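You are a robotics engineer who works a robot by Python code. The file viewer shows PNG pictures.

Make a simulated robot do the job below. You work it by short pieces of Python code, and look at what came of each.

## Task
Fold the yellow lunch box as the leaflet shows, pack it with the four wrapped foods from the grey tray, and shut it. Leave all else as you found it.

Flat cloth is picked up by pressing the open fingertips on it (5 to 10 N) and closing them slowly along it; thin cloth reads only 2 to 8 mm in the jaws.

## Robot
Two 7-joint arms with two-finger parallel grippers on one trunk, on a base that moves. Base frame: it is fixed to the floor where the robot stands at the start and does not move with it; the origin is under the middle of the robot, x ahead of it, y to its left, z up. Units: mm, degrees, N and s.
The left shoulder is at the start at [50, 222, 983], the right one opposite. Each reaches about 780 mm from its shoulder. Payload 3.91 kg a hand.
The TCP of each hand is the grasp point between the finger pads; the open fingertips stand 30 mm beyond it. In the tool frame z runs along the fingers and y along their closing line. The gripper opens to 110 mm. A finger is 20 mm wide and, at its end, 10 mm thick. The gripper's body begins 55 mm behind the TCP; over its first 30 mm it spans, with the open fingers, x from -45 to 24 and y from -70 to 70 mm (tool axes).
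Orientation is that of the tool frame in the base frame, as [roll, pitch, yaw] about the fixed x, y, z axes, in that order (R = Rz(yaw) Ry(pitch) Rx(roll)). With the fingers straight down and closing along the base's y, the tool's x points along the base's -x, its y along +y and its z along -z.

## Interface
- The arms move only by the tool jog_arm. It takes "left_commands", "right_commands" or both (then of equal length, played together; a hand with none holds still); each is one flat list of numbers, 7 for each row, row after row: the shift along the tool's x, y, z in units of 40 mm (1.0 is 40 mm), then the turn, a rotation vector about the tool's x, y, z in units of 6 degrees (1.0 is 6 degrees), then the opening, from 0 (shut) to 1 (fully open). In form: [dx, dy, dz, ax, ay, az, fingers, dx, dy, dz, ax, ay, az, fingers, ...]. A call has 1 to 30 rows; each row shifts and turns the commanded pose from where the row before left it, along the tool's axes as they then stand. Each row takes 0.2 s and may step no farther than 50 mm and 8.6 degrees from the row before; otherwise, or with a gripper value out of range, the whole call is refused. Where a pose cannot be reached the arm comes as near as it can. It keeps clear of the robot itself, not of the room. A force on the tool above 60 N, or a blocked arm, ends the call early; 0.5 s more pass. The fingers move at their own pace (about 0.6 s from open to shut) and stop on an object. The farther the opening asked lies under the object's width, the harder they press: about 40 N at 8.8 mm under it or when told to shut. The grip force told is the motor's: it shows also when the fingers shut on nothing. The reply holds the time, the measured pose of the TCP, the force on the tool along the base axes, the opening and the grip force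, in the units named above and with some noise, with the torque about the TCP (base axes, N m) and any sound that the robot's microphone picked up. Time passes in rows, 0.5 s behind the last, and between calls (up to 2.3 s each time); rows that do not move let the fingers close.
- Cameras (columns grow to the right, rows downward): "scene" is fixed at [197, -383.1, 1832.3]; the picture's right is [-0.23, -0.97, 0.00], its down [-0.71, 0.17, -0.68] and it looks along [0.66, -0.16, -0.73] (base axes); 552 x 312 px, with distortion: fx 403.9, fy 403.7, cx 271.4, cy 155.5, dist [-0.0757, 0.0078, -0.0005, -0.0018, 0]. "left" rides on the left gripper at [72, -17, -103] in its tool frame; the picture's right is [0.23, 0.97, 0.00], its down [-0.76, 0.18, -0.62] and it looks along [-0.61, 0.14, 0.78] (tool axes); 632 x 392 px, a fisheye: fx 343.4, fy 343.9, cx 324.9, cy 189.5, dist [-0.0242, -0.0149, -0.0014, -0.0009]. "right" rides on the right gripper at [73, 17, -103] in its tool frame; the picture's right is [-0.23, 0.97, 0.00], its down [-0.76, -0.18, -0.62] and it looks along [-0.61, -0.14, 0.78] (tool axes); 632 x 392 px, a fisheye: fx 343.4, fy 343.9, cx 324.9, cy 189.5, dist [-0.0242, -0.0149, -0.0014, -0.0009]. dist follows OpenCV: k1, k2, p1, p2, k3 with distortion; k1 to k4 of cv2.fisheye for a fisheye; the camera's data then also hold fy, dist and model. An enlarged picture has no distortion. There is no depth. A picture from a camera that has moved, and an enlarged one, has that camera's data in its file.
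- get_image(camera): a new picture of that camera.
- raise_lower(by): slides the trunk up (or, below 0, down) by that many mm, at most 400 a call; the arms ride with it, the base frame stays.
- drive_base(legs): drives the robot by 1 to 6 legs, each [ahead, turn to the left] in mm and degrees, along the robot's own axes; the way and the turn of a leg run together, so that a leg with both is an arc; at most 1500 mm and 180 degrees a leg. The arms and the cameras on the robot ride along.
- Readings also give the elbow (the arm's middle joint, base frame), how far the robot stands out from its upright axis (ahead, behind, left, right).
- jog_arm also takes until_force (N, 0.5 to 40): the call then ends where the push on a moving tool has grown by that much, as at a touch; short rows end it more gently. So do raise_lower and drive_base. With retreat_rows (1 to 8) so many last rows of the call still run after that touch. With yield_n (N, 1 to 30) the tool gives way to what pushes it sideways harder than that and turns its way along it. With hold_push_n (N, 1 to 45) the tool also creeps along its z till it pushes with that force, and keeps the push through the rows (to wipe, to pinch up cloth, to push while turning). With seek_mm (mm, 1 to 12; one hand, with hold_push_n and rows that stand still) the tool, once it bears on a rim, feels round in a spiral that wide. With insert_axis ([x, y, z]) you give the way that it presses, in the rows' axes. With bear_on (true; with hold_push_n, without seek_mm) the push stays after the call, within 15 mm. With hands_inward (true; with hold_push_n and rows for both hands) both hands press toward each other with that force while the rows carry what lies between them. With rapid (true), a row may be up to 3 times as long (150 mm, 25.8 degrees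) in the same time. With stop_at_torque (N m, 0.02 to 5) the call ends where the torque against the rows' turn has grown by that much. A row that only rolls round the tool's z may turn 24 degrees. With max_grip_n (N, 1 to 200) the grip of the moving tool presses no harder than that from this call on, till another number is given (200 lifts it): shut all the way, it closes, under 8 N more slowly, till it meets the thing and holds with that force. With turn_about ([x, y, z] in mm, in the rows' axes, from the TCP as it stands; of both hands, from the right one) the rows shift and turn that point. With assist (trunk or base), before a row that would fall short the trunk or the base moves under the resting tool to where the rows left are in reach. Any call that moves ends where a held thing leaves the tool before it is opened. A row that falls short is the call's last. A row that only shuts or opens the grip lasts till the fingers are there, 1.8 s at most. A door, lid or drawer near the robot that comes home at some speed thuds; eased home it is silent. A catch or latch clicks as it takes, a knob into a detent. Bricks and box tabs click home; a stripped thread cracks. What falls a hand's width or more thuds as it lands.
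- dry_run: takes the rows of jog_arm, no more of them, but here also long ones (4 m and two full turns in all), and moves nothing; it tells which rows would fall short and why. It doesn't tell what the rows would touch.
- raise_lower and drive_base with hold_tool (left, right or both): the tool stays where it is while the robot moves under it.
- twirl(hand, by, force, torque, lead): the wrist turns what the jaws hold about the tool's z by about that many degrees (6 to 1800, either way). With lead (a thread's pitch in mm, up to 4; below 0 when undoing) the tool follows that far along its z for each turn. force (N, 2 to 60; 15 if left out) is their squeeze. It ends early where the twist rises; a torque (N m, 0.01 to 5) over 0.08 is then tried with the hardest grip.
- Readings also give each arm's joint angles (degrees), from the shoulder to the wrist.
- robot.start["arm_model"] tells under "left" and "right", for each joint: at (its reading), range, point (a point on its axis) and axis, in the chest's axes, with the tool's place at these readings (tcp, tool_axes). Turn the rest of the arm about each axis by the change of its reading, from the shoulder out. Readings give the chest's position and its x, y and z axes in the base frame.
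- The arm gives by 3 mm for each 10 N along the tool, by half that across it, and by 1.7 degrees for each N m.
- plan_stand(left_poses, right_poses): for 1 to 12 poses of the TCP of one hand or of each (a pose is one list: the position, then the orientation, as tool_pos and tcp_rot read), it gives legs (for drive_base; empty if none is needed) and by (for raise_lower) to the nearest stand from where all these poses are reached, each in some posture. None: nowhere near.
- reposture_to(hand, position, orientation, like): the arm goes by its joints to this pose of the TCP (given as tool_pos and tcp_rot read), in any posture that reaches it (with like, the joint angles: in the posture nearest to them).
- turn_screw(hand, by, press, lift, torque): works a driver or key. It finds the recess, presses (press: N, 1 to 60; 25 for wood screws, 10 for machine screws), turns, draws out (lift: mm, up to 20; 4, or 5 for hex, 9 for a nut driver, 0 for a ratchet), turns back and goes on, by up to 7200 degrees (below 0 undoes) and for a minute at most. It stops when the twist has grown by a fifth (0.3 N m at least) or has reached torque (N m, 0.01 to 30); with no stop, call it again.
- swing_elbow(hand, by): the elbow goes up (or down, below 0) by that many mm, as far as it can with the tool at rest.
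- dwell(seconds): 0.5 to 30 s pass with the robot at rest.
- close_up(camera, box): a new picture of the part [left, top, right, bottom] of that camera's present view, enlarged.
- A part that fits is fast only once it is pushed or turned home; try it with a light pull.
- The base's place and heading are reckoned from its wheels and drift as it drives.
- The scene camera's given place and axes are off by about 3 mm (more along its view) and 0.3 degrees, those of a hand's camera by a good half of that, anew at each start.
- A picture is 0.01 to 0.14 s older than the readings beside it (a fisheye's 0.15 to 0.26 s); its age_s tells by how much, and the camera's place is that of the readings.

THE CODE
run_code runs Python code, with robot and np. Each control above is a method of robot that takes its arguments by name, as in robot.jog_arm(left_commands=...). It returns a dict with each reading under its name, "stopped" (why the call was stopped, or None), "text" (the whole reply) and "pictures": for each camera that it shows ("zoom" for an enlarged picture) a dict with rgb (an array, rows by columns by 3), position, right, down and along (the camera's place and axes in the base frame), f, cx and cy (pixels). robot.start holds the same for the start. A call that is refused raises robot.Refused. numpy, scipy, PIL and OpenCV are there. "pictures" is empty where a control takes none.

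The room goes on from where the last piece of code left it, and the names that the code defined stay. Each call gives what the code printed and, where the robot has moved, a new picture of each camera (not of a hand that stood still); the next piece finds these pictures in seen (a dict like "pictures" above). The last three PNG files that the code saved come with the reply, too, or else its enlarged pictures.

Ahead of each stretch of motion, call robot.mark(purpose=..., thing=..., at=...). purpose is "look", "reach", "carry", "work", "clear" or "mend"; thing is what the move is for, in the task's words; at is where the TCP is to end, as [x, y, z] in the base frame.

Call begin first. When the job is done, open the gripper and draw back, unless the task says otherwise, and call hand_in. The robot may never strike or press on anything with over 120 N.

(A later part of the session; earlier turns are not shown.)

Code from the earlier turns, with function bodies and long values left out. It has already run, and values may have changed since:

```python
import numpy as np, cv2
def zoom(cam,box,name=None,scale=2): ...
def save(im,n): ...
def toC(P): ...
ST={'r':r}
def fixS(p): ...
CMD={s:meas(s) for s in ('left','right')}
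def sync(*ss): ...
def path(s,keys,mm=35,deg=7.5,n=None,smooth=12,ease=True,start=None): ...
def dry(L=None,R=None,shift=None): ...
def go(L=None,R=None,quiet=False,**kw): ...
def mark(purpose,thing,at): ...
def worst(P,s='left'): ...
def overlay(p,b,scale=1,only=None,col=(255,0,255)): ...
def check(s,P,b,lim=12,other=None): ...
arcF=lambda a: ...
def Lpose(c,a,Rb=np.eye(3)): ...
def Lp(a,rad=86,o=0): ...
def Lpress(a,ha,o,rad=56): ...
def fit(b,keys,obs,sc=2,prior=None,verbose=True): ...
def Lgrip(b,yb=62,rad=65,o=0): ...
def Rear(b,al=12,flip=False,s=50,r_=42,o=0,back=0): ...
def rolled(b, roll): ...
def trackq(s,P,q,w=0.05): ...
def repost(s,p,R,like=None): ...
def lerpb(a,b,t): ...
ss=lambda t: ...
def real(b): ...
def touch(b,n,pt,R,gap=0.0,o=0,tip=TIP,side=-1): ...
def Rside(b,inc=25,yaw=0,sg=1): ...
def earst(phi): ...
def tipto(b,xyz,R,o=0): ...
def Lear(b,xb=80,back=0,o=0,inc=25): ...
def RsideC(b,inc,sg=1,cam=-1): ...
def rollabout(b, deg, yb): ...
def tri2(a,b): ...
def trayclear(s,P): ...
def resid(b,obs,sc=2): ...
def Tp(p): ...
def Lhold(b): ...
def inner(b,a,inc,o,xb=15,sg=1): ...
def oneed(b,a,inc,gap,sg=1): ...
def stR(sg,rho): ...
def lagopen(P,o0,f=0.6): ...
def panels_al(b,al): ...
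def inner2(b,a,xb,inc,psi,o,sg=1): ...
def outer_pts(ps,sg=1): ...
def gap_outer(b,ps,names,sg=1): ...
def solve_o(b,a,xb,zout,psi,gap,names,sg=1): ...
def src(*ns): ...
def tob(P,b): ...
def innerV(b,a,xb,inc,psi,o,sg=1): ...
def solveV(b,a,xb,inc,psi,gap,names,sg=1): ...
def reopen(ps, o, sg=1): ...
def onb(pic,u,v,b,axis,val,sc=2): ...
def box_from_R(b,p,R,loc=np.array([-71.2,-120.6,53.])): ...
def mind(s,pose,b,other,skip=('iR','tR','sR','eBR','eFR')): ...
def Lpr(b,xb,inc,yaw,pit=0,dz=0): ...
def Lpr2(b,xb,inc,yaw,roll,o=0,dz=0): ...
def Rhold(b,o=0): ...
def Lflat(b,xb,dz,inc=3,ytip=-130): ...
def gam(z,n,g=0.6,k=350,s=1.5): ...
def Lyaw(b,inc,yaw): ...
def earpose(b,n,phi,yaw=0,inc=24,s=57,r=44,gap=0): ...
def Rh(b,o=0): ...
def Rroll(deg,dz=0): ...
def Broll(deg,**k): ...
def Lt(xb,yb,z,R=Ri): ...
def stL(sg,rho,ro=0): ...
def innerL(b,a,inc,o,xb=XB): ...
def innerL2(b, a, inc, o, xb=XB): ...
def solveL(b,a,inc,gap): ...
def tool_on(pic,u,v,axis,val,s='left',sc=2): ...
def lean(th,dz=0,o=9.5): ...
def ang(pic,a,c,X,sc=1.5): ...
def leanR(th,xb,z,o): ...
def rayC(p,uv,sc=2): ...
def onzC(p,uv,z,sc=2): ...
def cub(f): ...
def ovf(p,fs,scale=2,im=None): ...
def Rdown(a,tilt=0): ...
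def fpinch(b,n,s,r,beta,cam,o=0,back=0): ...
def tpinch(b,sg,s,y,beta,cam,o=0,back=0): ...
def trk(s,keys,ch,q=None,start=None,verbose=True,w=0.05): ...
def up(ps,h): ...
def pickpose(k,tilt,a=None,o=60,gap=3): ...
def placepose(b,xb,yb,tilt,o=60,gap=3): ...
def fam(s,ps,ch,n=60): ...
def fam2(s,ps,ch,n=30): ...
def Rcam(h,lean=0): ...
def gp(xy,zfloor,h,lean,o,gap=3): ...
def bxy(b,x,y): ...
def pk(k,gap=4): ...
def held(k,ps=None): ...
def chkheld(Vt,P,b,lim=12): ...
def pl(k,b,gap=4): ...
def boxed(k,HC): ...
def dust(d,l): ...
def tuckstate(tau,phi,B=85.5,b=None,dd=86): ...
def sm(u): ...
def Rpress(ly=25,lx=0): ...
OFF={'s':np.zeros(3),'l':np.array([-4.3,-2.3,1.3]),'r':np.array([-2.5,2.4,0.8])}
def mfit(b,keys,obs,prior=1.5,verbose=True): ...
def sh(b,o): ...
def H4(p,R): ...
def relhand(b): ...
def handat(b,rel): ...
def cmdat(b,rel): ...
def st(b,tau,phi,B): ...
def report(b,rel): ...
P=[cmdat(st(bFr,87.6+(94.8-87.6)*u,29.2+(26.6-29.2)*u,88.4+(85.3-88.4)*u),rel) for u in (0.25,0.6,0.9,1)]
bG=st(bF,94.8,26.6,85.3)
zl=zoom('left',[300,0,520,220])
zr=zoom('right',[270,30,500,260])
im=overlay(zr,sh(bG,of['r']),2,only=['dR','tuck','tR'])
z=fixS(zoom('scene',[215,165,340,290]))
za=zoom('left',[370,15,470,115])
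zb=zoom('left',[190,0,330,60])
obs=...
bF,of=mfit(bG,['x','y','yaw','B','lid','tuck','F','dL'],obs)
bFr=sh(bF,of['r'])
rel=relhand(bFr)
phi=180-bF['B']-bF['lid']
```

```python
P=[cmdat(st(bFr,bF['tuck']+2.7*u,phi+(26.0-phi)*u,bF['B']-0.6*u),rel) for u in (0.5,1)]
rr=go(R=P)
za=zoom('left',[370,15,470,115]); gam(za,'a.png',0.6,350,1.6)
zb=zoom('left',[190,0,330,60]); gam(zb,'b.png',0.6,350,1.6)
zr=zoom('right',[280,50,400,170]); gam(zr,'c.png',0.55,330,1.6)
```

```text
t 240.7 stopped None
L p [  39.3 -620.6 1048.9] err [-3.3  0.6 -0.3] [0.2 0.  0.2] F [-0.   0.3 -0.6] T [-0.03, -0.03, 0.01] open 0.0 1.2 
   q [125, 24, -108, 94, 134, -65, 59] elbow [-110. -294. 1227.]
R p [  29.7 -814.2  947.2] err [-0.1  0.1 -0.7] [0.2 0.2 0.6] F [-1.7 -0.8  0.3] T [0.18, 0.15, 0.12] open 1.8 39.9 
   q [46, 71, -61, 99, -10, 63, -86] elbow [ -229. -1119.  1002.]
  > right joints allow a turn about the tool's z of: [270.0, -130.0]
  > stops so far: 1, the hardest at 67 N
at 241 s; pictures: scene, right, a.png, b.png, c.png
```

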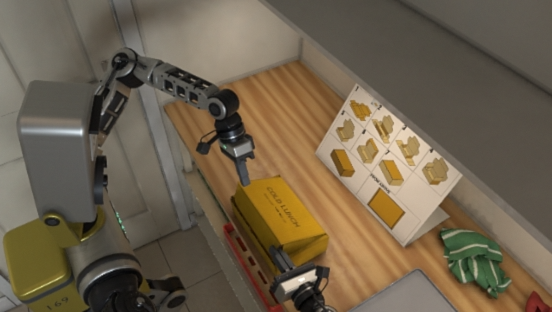

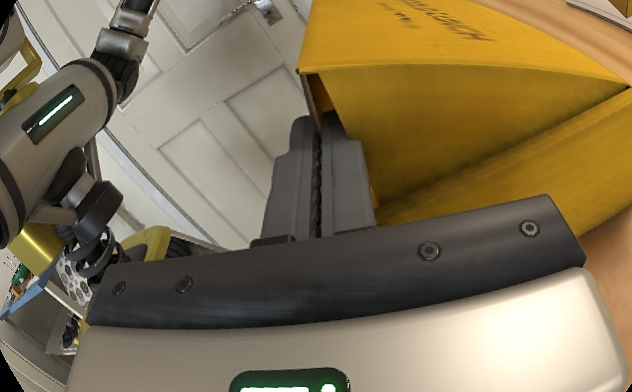

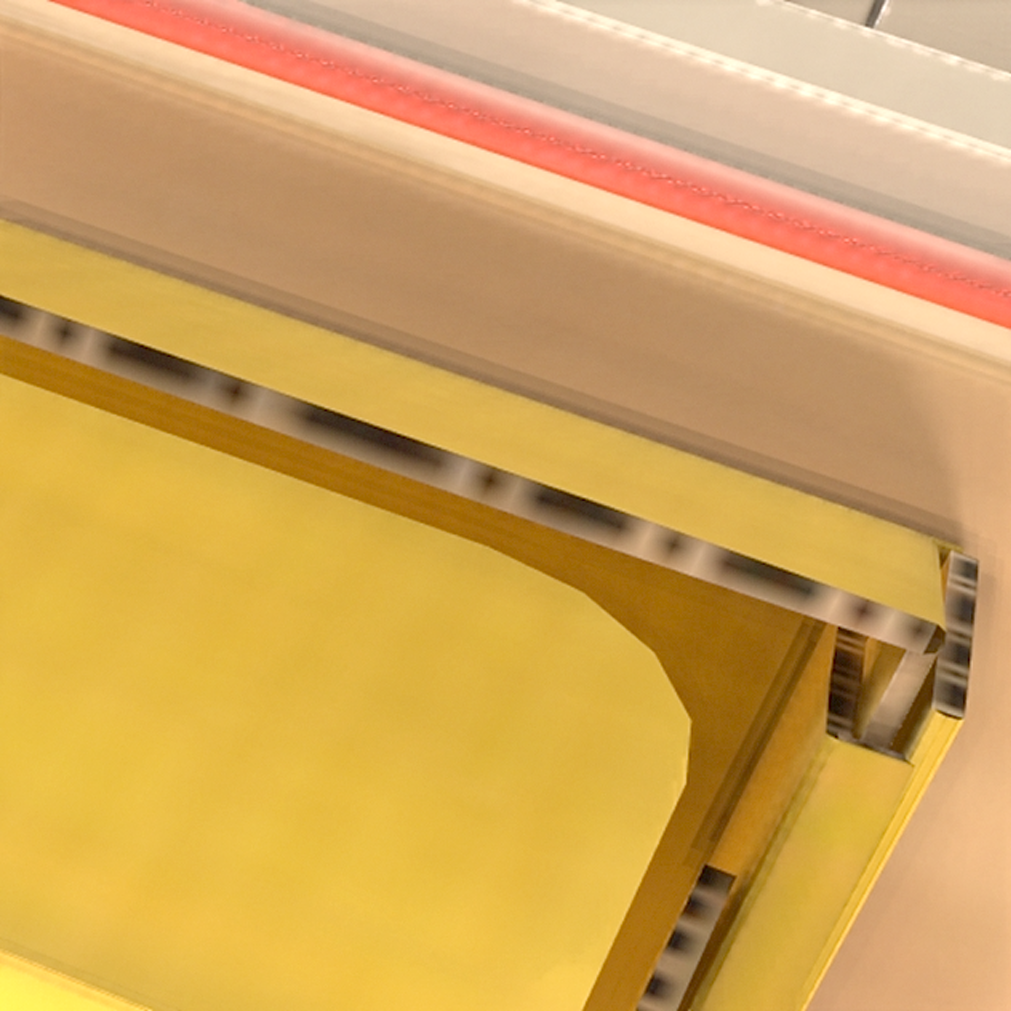

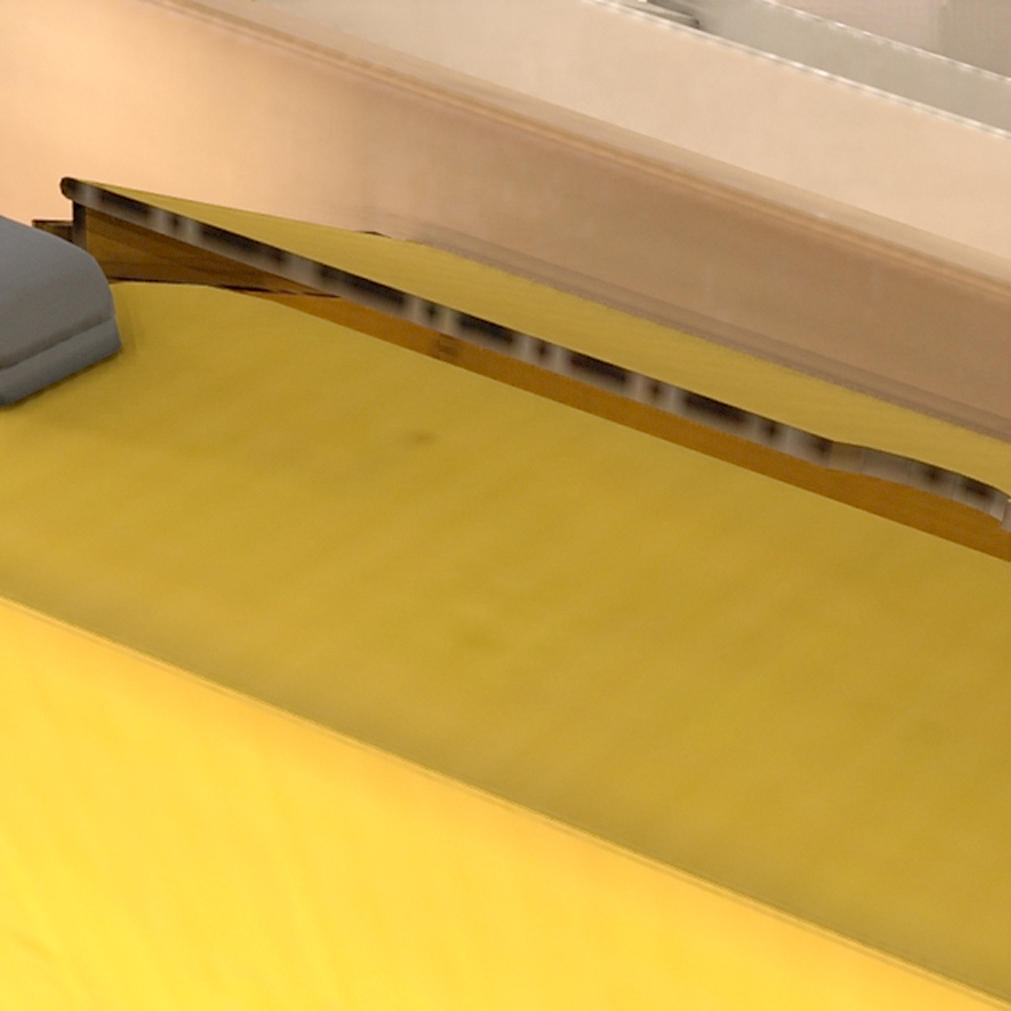

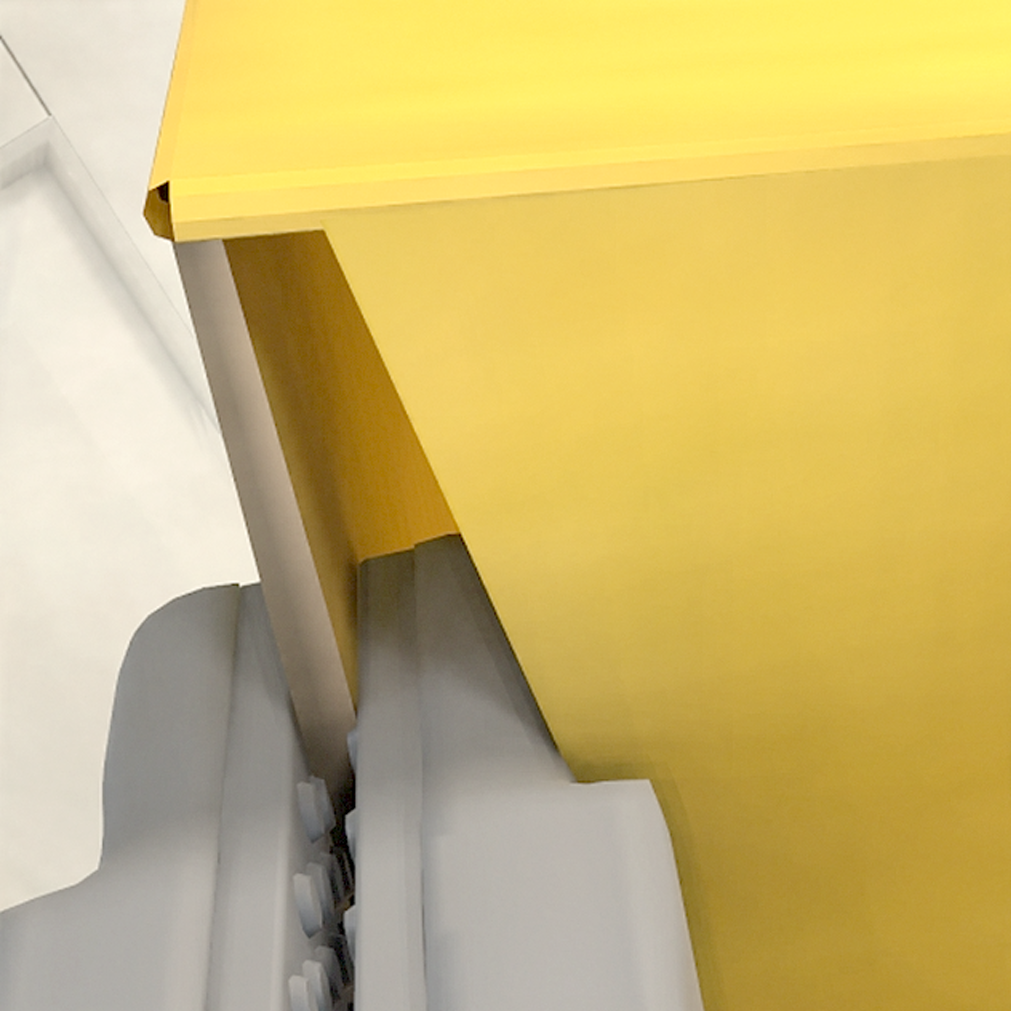

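```python
sync('left')
bH=st({**bF,'x':bF['x']+0.8},98.3,26.0,89.5); bHr=sh(bH,of['r']); rel=relhand(bHr)
P=[cmdat(st(bHr,t_,p_,89.5),rel) for t_,p_ in ((98.3,25.3),(98.3,24.0),(98.0,22.7),(97.2,21.6),(96.6,20.9),(96.4,20.7))]
bI=st(bH,96.4,20.7,89.5); report(sh(bI,of['r']),rel)
RP_=Rpress(22,0); CP=(132,22)
tl=touch(sh(bI,of['l']),'lid',CP,RP_,gap=3)
PLh=path('left',[(tl[0]+[0,8,26],RP_,0),tl],n=6,smooth=10)
print(tl[0],CMD['left'][0])
bs_=[sh(st(bH,98,p_,89.5),of['l']) for p_ in (25.3,24,22.7,21.6,20.9,20.7)]
check('left',PLh,bs_,10,other=P); dry(L=PLh,R=P)
rr=go(L=PLh,R=P)
za=zoom('left',[200,0,560,200]); gam(za,'a.png',0.6,350,2)
z=fixS(zoom('scene',[215,165,340,290])); z['sc']=2.4; gam(z,'c.png',0.7,320,2.4)
```

```text
{'B': 89.5, 'tuck': 96.4} phi 20.7 tip [-83.   61.9] wall [-83.6  71.4] finger-dust 0.1 finger over roll 2.4
[  59.6 -664.3  996.8] [  39.3 -620.6 1048.9]
5 [  60. -664.  997.] f+/lid:3 f-/lid:7
dry: every row is in reach
t 242.8 stopped None
L p [  61.3 -663.8  995.9] err [ 1.7  0.5 -0.9] [-0.3 -0.   0.1] F [-0.3 -0.4  0.7] T [0.0, -0.02, 0.03] open 0.0 1.1 
   q [119, 13, -110, 86, 131, -61, 60] elbow [ -80. -347. 1214.]
R p [  26.4 -815.6  931.8] err [ 0.3 -1.3 -2.4] [0.1 0.1 0.2] F [-0.8 -2.5  1.6] T [0.25, 0.01, 0.08] open 1.6 39.8 
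   q [44, 70, -60, 98, -10, 63, -91] elbow [ -231. -1117.   993.]
  > left joints allow a turn about the tool's z of: [240.0, -130.0]
  > right joints allow a turn about the tool's z of: [280.0, -120.0]
  > stops so far: 1, the hardest at 67 N
at 243 s; pictures: scene, right, left, a.png, c.png
```

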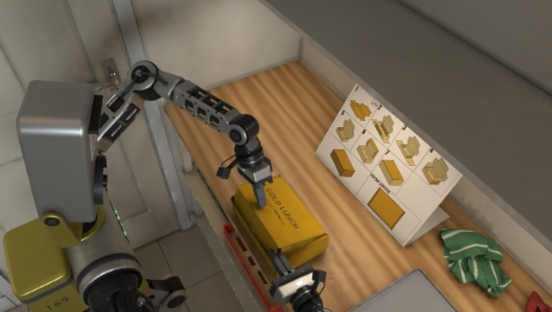

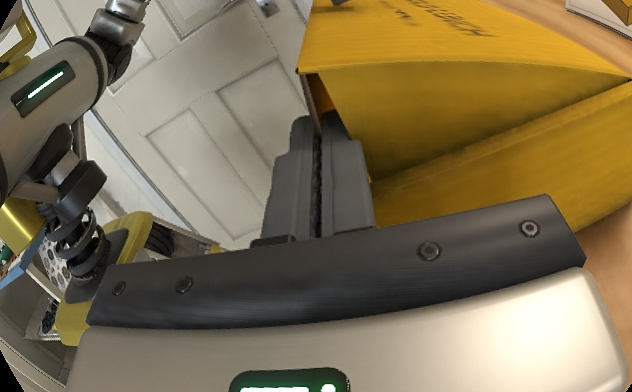

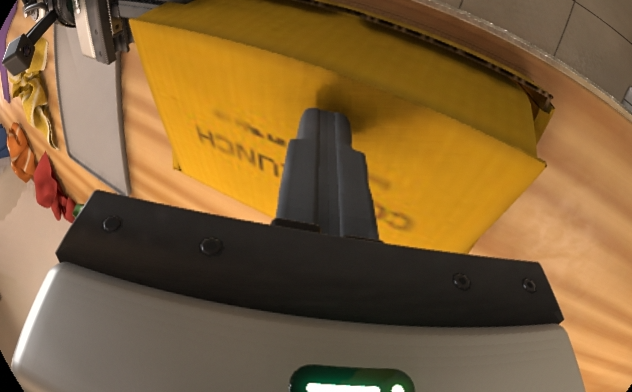

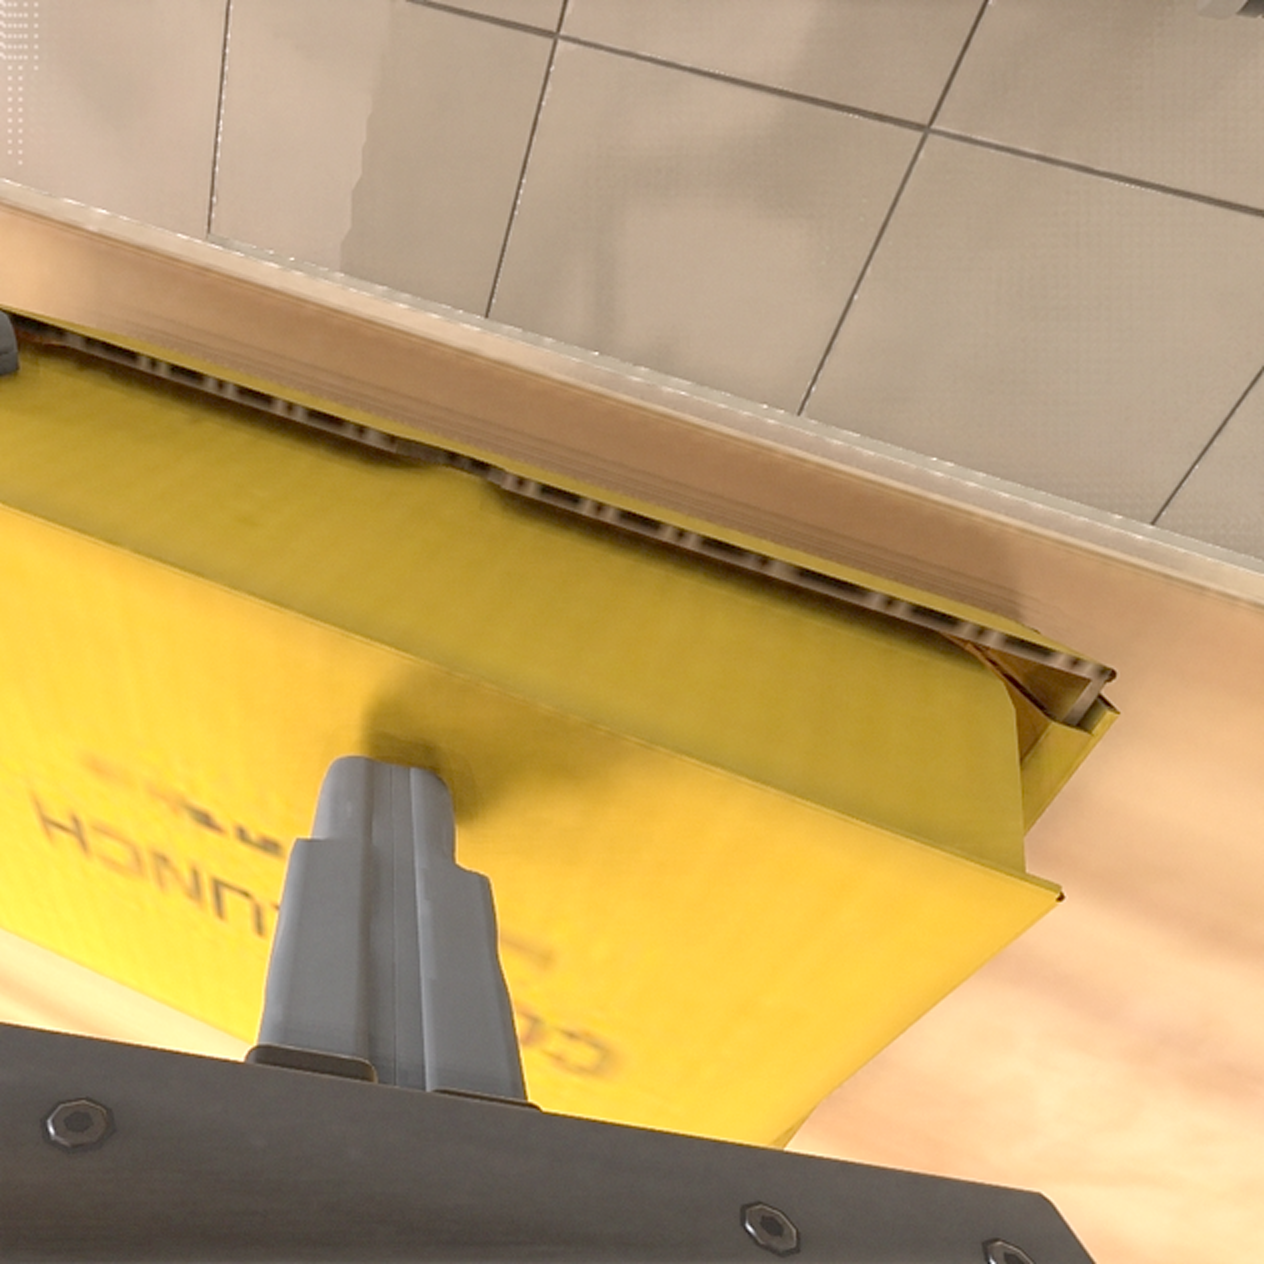

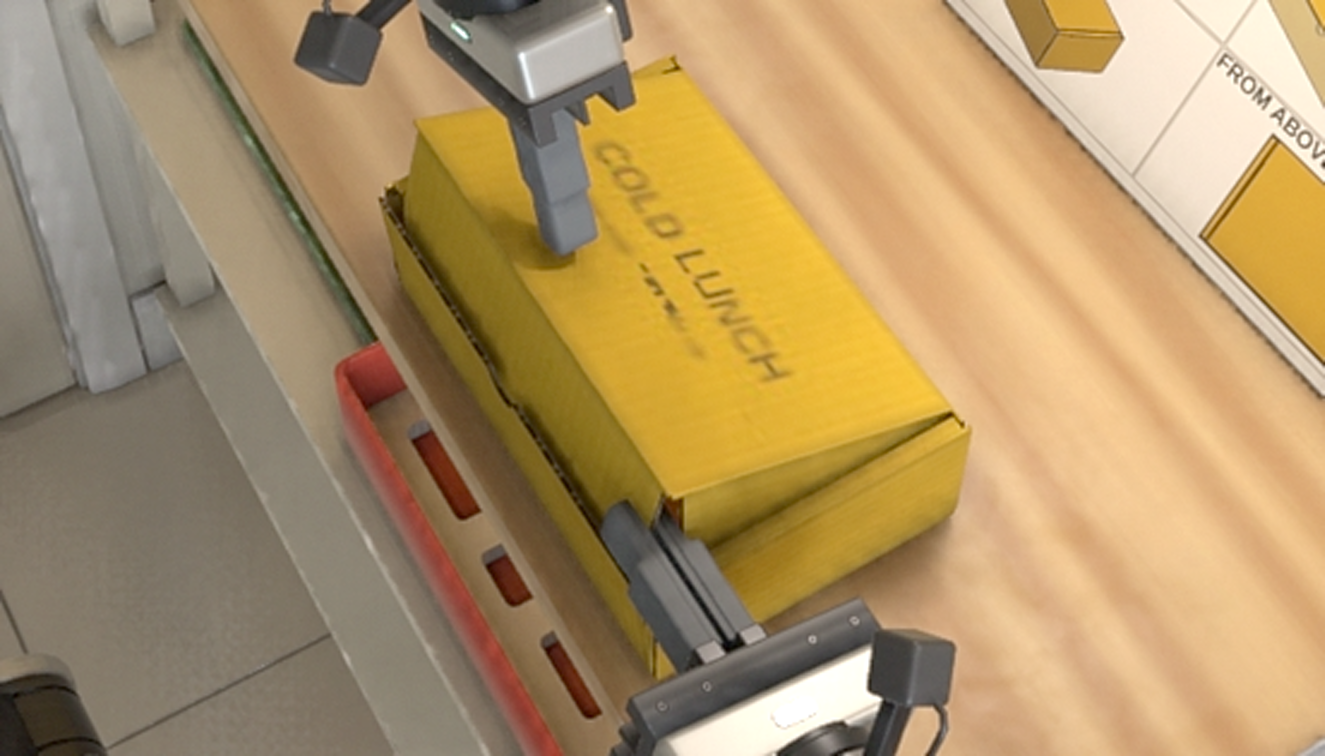

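```python
p0,R0=CMD['right']; print(R0[:,1])
p1=p0-2.2*R0[:,1]
P=[(p1,R0,6.2),(p1,R0,6.2),(p1-5*R0[:,2],R0,6.2),(p1-15*R0[:,2]+[0,0,0.5],R0,6.2),(p1-30*R0[:,2]+[0,0,2],R0,6.2),(p1-52*R0[:,2]+[0,0,8],R0,14),(p1-72*R0[:,2]+[0,0,18],R0,30),(p1-82*R0[:,2]+[0,0,25],R0,45)]
print(trayclear('right',P)); dry(R=P)
mark('clear',"the lid's front tuck flap",P[-1][0])
rr=go(R=P,max_grip_n=200)
za=zoom('left',[200,0,560,200]); gam(za,'a.png',0.6,350,2)
z=fixS(zoom('scene',[215,165,340,290])); z['sc']=2.4; im=overlay(z,bI,2.4,only=['lid','sR','F']); save(np.uint8(np.clip((im/255.)**0.7*320,0,255)),'c.png')
```

```text
[ 1.  -0.  -0.2]
[np.float64(45.16894299125579), np.float64(48.4545587109825)]
dry: every row is in reach
t 244.9 stopped None
L p [  61.4 -663.8  995.7] err [ 1.8  0.5 -1.1] [-0.3 -0.   0.1] F [0.4 0.6 0.5] T [-0.04, -0.01, 0.0] open 0.0 1.2 
   q [119, 13, -110, 86, 131, -61, 60] elbow [ -83. -345. 1210.]
R p [  24.4 -898.9  957.5] err [ 0.6 -2.7 -1.9] [-0.  -0.   0.2] F [ 0.1 -0.7 -0.1] T [0.05, -0.04, 0.03] open 44.4 0.0 
   q [44, 77, -57, 90, -6, 78, -90] elbow [ -251. -1131.  1019.]
  > right joints allow a turn about the tool's z of: [270.0, -120.0]
  > stops so far: 1, the hardest at 67 N
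at 245 s; pictures: scene, right, a.png, c.png
```

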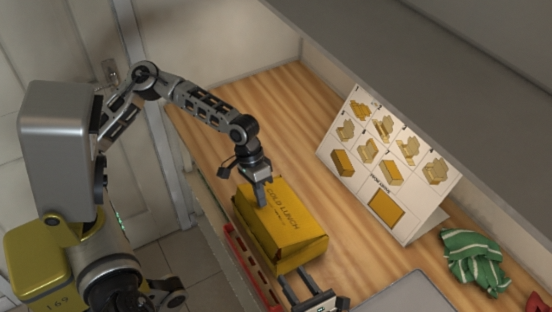

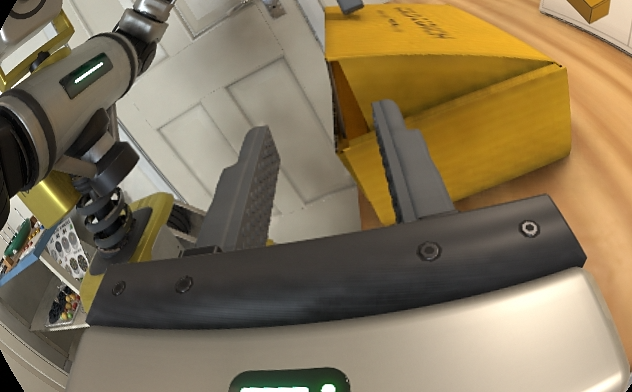

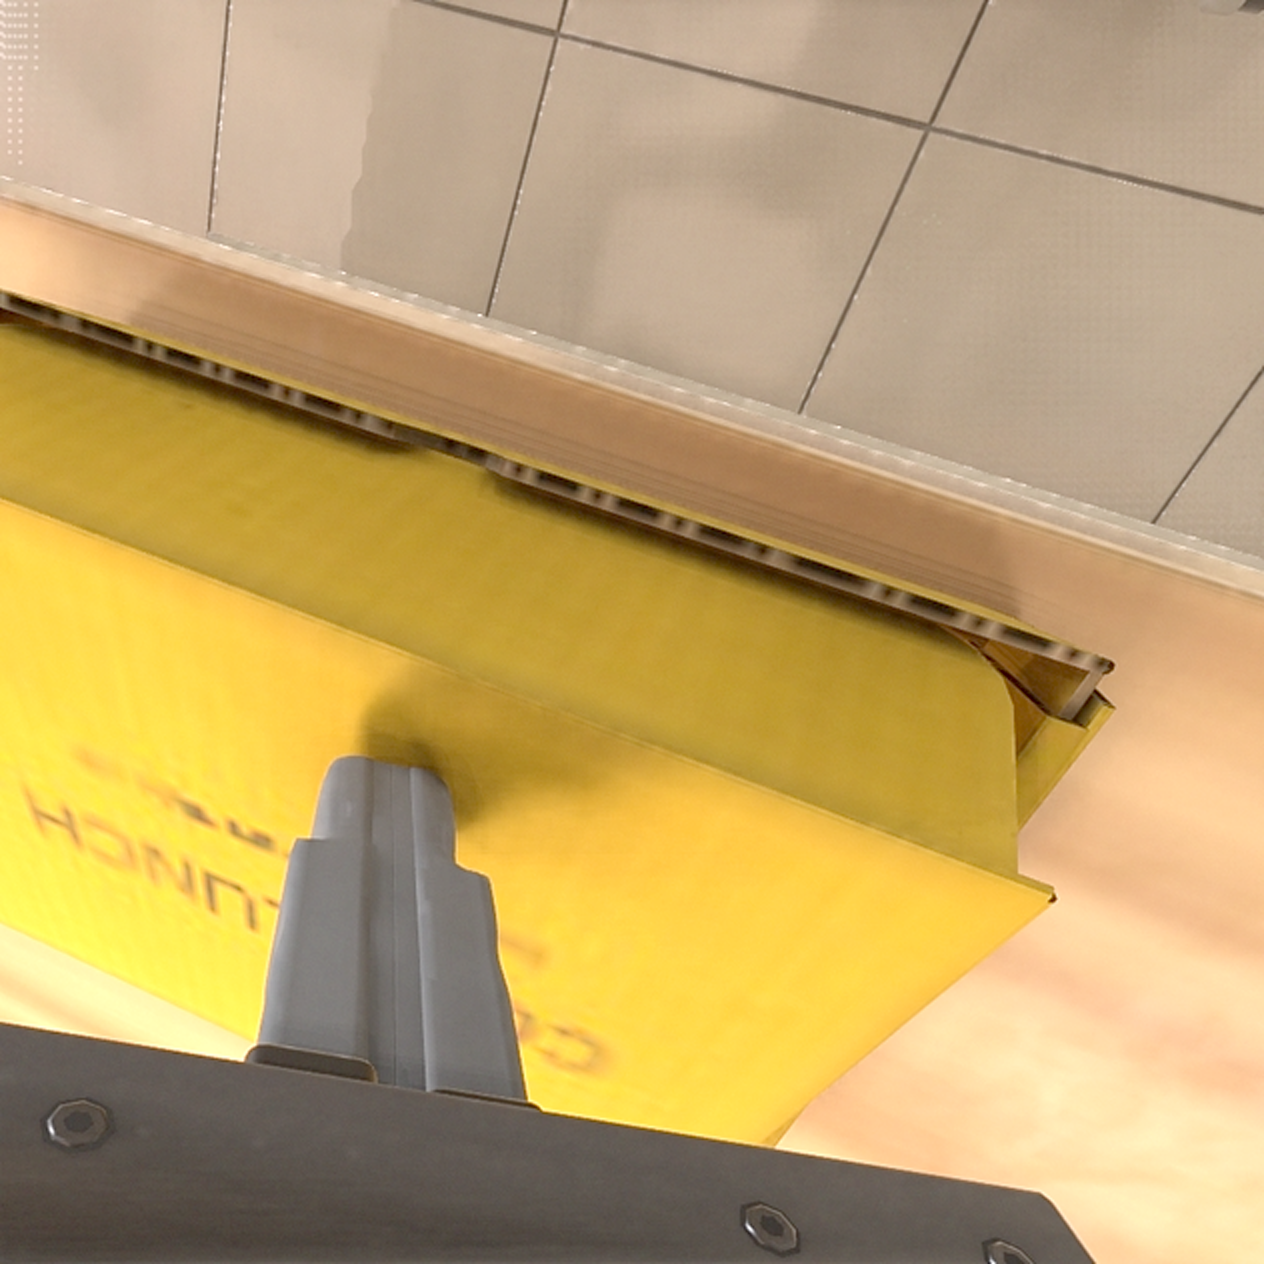

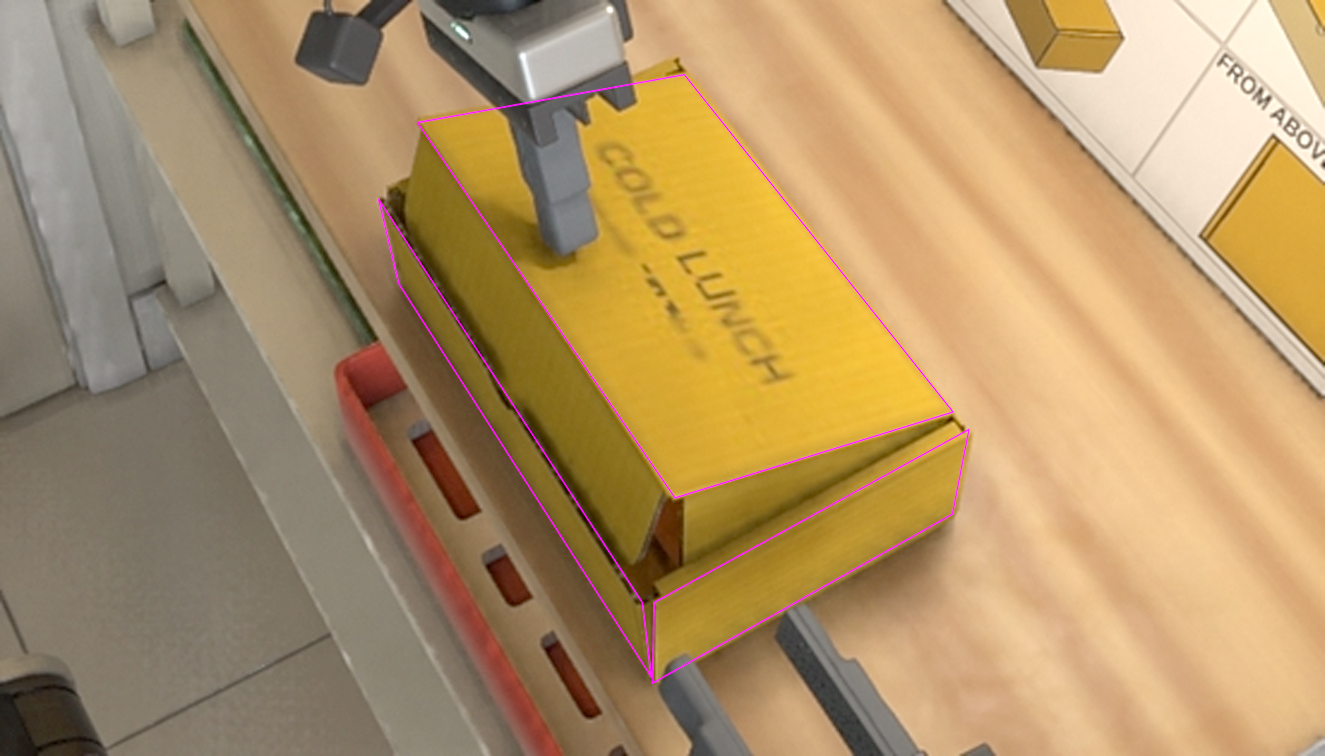

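```python
bIl=sh(bI,of['l'])
P=[touch(st(bIl,90,p_,89.5),'lid',CP,RP_,gap=0) for p_ in (20.3,18.3,16.3,14.3,12.3,10.3,8.3,6.3,4.5,3,1.8,0.8,0,-0.7,-1.4,-2.1,-2.8)]
P=[(p-[1.5,0,0],R,0) for p,R,o in P]
check('left',P[-4:-3],st(bIl,90,-0.7,89.5),12); print(P[0][0],P[-1][0],worst(P)); dry(L=P)
mark('work','shut the lid of the lunch box',P[-4][0])
rr=go(L=P,until_force=9)
```

```text
0 [  46. -664.  943.] f+/lid:0 f-/lid:4
[  56.7 -664.3  993.1] [  45.9 -664.4  938.5] (-323, 303)
dry: every row is in reach
t 248.9 stopped stopped in row 17 (left hand): the force on the tool changed by as much as was asked; the commanded pose now lies on the row's line, as far along as the tool got
L p [  48.8 -664.9  942.9] err [ 2.9 -0.5  4.4] [-0.4  0.1 -0. ] F [-0.8 -1.4  2.9] T [-0.11, -0.05, -0.02] open 0.0 1.1 
   q [116, 14, -114, 92, 126, -53, 62] elbow [ -75. -343. 1192.]
R p [  24.9 -898.6  956.4] err [ 1.1 -2.3 -3. ] [ 0.1 -0.1  0.3] F [ 0.6 -0.3 -0.3] T [-0.0, -0.01, 0.03] open 44.4 0.0 
   q [44, 77, -57, 90, -6, 78, -90] elbow [ -256. -1134.  1021.]
  > left joints allow a turn about the tool's z of: [240.0, -130.0]
  > stops so far: 1, the hardest at 67 N
  > stopped in row 17 (left hand): the force on the tool changed by as much as was asked; the commanded pose now lies on the row's line, as far along as the tool got
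at 249 s; pictures: scene, left
```

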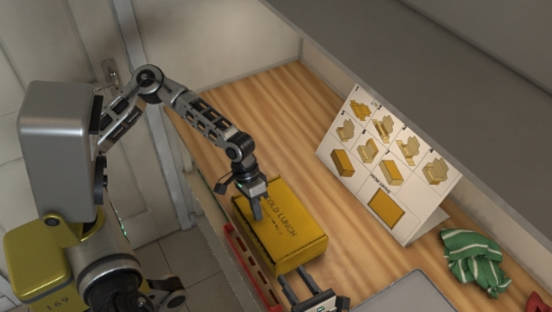

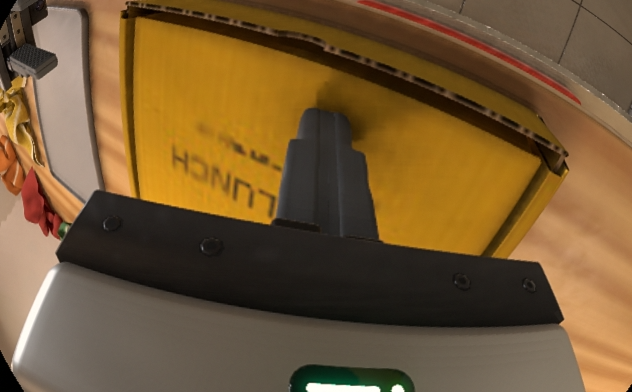

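```python
z0=fixS(zoom('scene',[215,165,340,290])); zr0=zoom('right',[310,20,600,240])
sync('left'); p0,R0=CMD['left']
end=p0+[-8,75,105]
P=[(p0+[0,0,5],R0,0)]+path('left',[(p0+[0,4,30],R0,5),(end,R0,80)],mm=30,smooth=12,start=(p0+[0,0,5],R0,0))
print(worst(P)); dry(L=P)
mark('clear','the shut lunch box',end)
rr=go(L=P)
z1=fixS(zoom('scene',[215,165,340,290])); gam(z1,'a.png',0.7,320,2.4)
zr1=zoom('right',[310,20,600,240]); save(np.uint8(np.clip((np.hstack([zr0['rgb'],zr1['rgb']])/255.)**0.7*300,0,255)),'b.png')
zl1=zoom('left',[90,0,520,260]); gam(zl1,'c.png',0.7,320,2)
```

```text
(-268, 264)
dry: every row is in reach
t 250.9 stopped None
L p [  40.2 -590.  1048.1] err [-0.5 -0.1  0.2] [ 0.3 -0.1 -0.1] F [-0.7 -0.6 -0.2] T [0.0, 0.01, -0.01] open 79.5 0.2 
   q [126, 27, -108, 95, 133, -68, 58] elbow [-118. -276. 1226.]
R p [  25.  -898.6  956.4] err [ 1.2 -2.3 -3. ] [0.  0.1 0.2] F [ 0.   0.  -0.1] T [0.0, -0.02, 0.02] open 44.4 0.0 
   q [44, 77, -57, 90, -6, 78, -90] elbow [ -256. -1134.  1021.]
  > left joints allow a turn about the tool's z of: [240.0, -130.0]
  > stops so far: 1, the hardest at 67 N
at 251 s; pictures: scene, left, a.png, b.png, c.png
```

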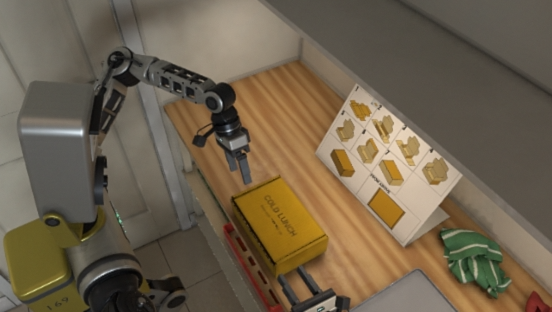

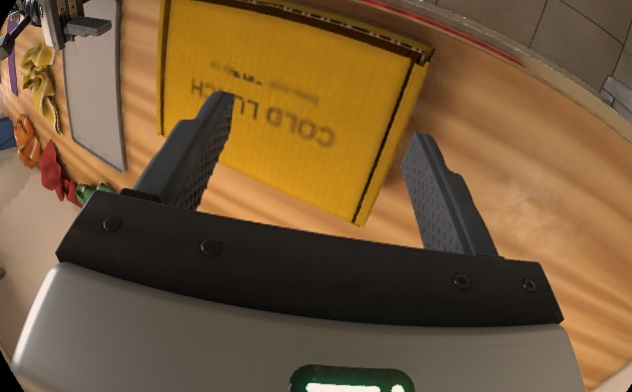

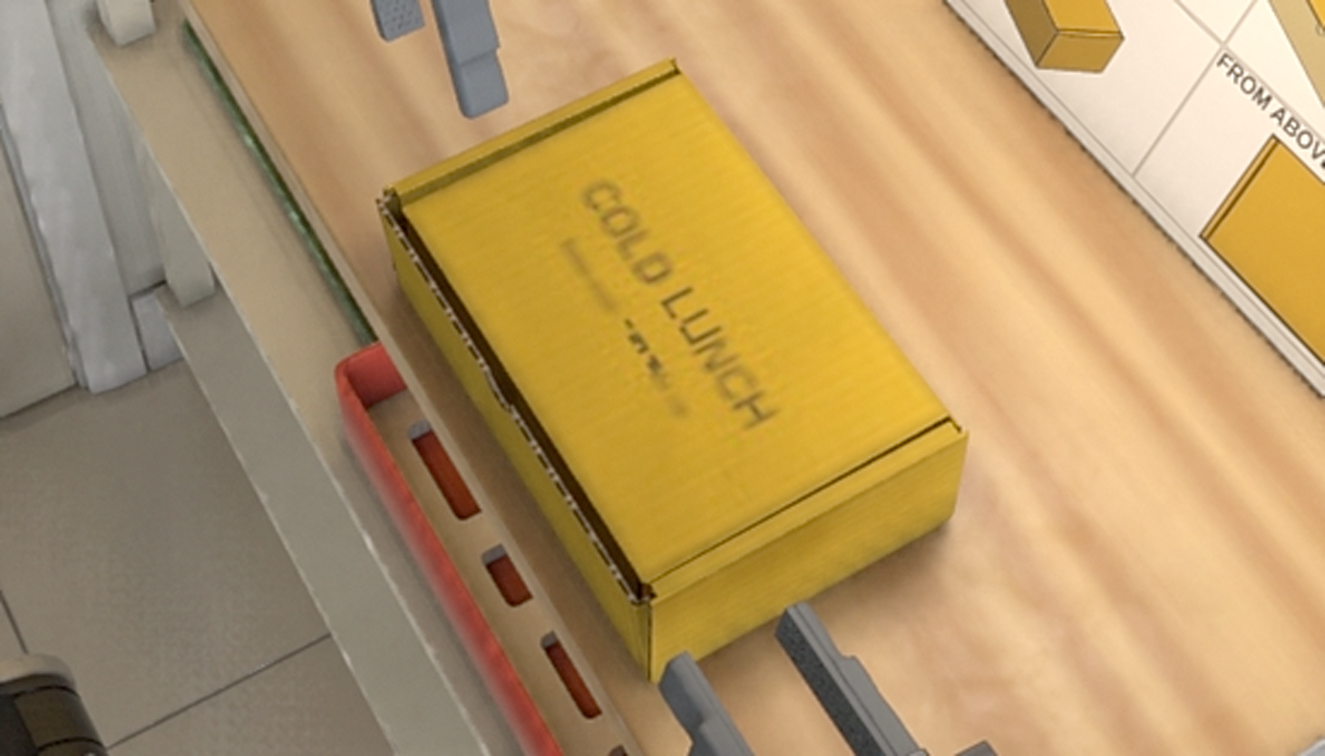

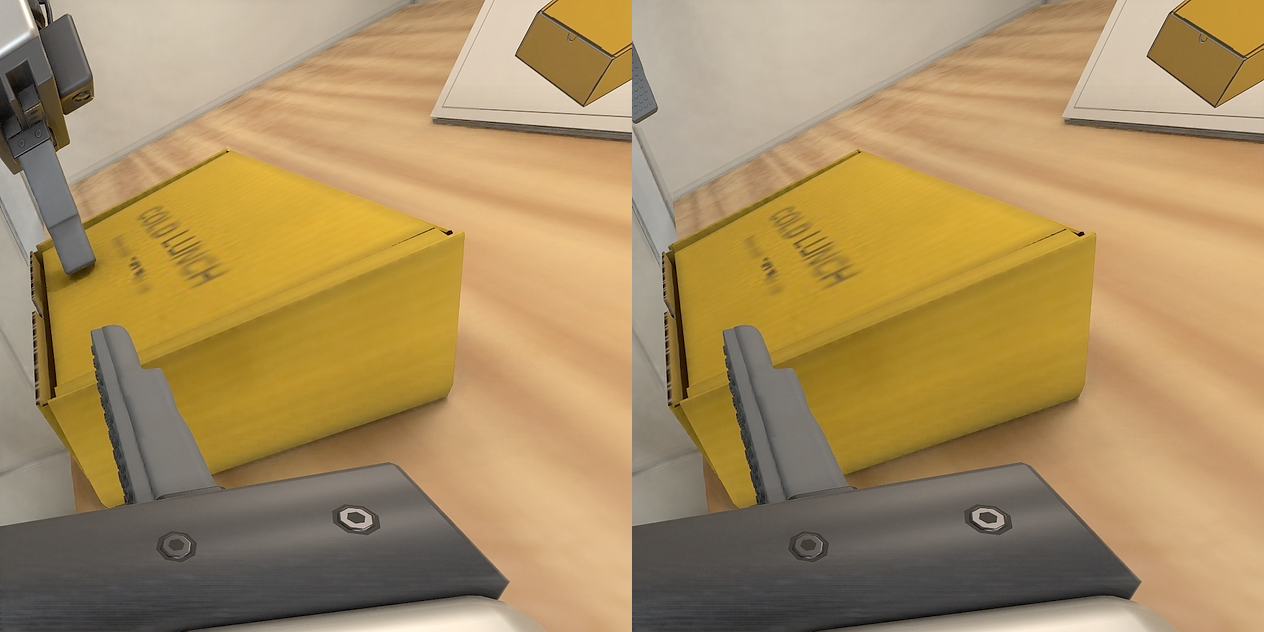

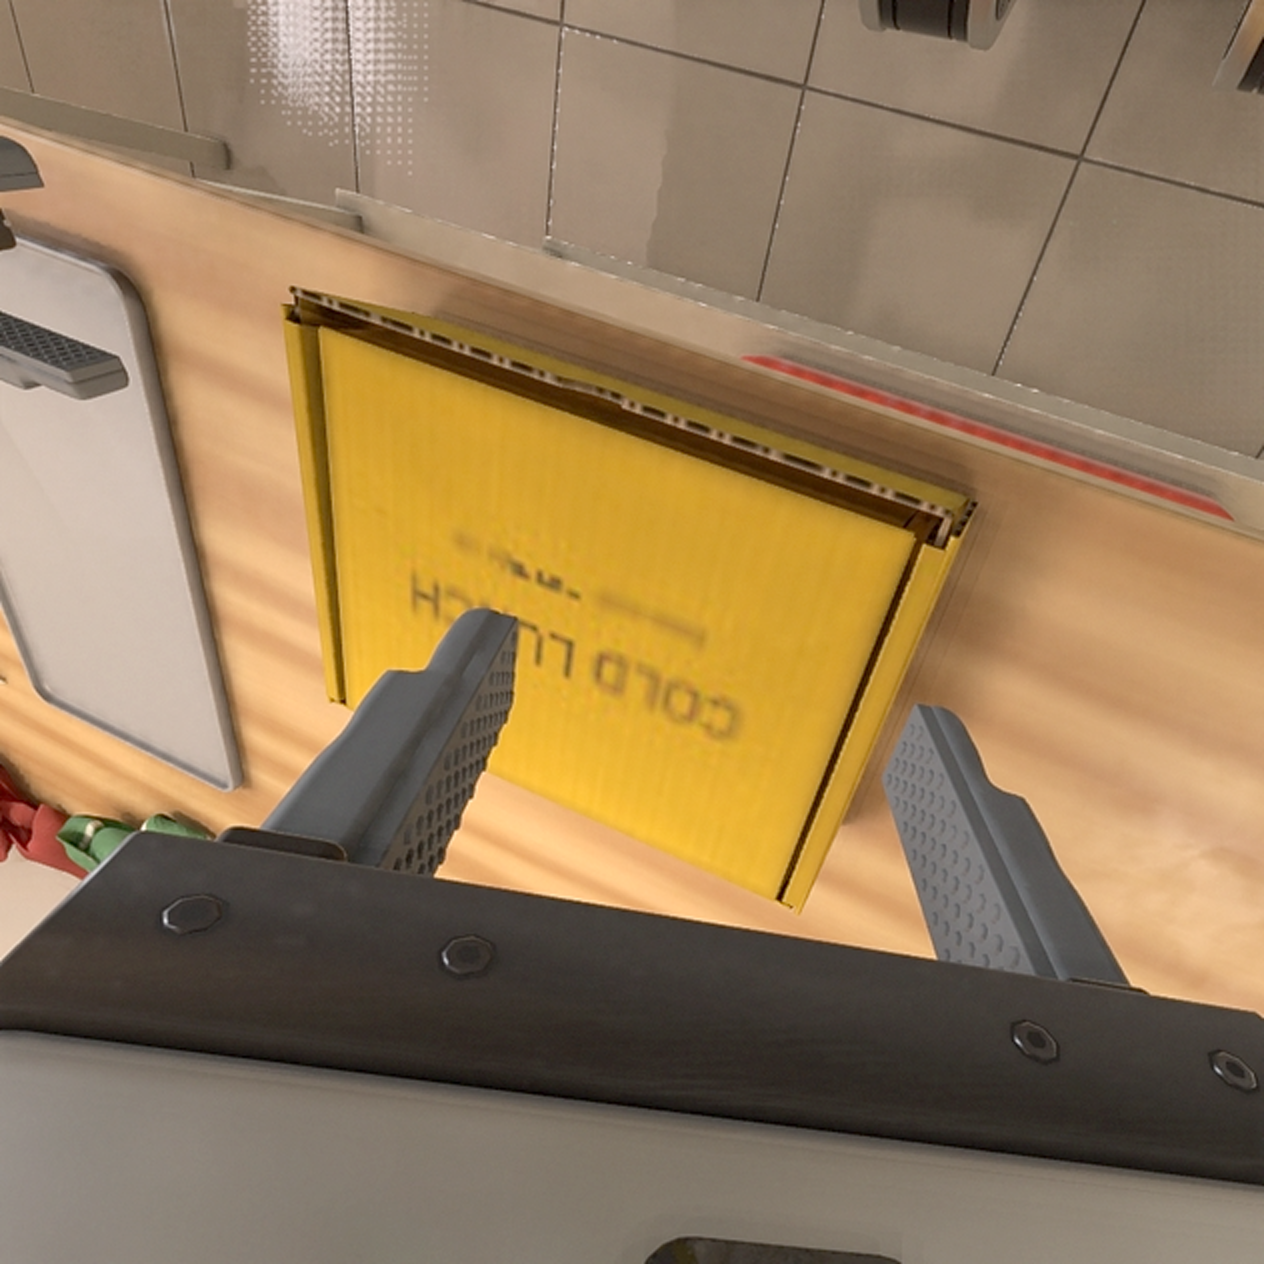

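```python
sync('right'); p0,R0=CMD['right']; end=p0+[-25,-45,95]
P=path('right',[(end,R0,90)],mm=32); dry(R=P)
mark('clear','the shut lunch box',end)
rr=go(R=P)
za=zoom('left',[130,0,460,240]); sa=fixS(zoom('scene',[215,165,340,290]))
ST['r']=robot.dwell(seconds=12)
zb=zoom('left',[130,0,460,240]); sb=fixS(zoom('scene',[215,165,340,290])); sb['sc']=2.4
print([l for l in ST['r']['text'].split('\n') if not l.startswith(('left','right','chest','stands','trunk','robot x'))])
g=lambda z:cv2.cvtColor(z['rgb'],cv2.COLOR_RGB2GRAY).astype(np.float32)
print('shift of the lid print, px',cv2.phaseCorrelate(g(sa)[60:190,220:340].copy(),g(sb)[60:190,220:340].copy()))
save(np.uint8(np.clip((np.hstack([za['rgb'],zb['rgb']])/255.)**0.7*300,0,255)),'a.png')
bE=st({**bI,'x':97,'F':85.3},88,-0.5,90.3)
save(np.uint8(np.clip((overlay(sb,bE,2.4,only=['lid','sR','F'])/255.)**0.7*320,0,255)),'b.png')
sc2=robot.get_image(camera='scene')['pictures']['scene']
s0=robot.start['pictures']['scene']['rgb']
save(cv2.resize(np.vstack([s0,sc2['rgb']]),None,fx=2,fy=2,interpolation=cv2.INTER_CUBIC),'c.png')
```

```text
dry: every row is in reach
t 252.5 stopped None
L p [  40.3 -589.9 1048.3] err [-0.5 -0.   0.4] [ 0.3 -0.1 -0. ] F [ 0.1  0.5 -0.1] T [0.01, 0.01, -0.03] open 79.5 0.1 
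   q [126, 27, -108, 95, 133, -69, 58] elbow [-120. -280. 1226.]
R p [   0.9 -940.8 1052.4] err [0.9 2.8 1. ] [-0.2 -0.1 -0.2] F [-0.3 -0.3 -0.5] T [0.01, -0.01, -0.01] open 89.4 0.1 
   q [48, 88, -51, 92, -1, 84, -80] elbow [ -289. -1143.  1064.]
  > right joints allow a turn about the tool's z of: [250.0, -90.0]
  > stops so far: 1, the hardest at 67 N
['time: 264.5', 'stops so far: 1, the hardest at 67 N']
shift of the lid print, px ((0.017955464586073333, 0.5105971583923861), 0.9889703059490816)
at 265 s; pictures: scene, right, a.png, b.png, c.png
```

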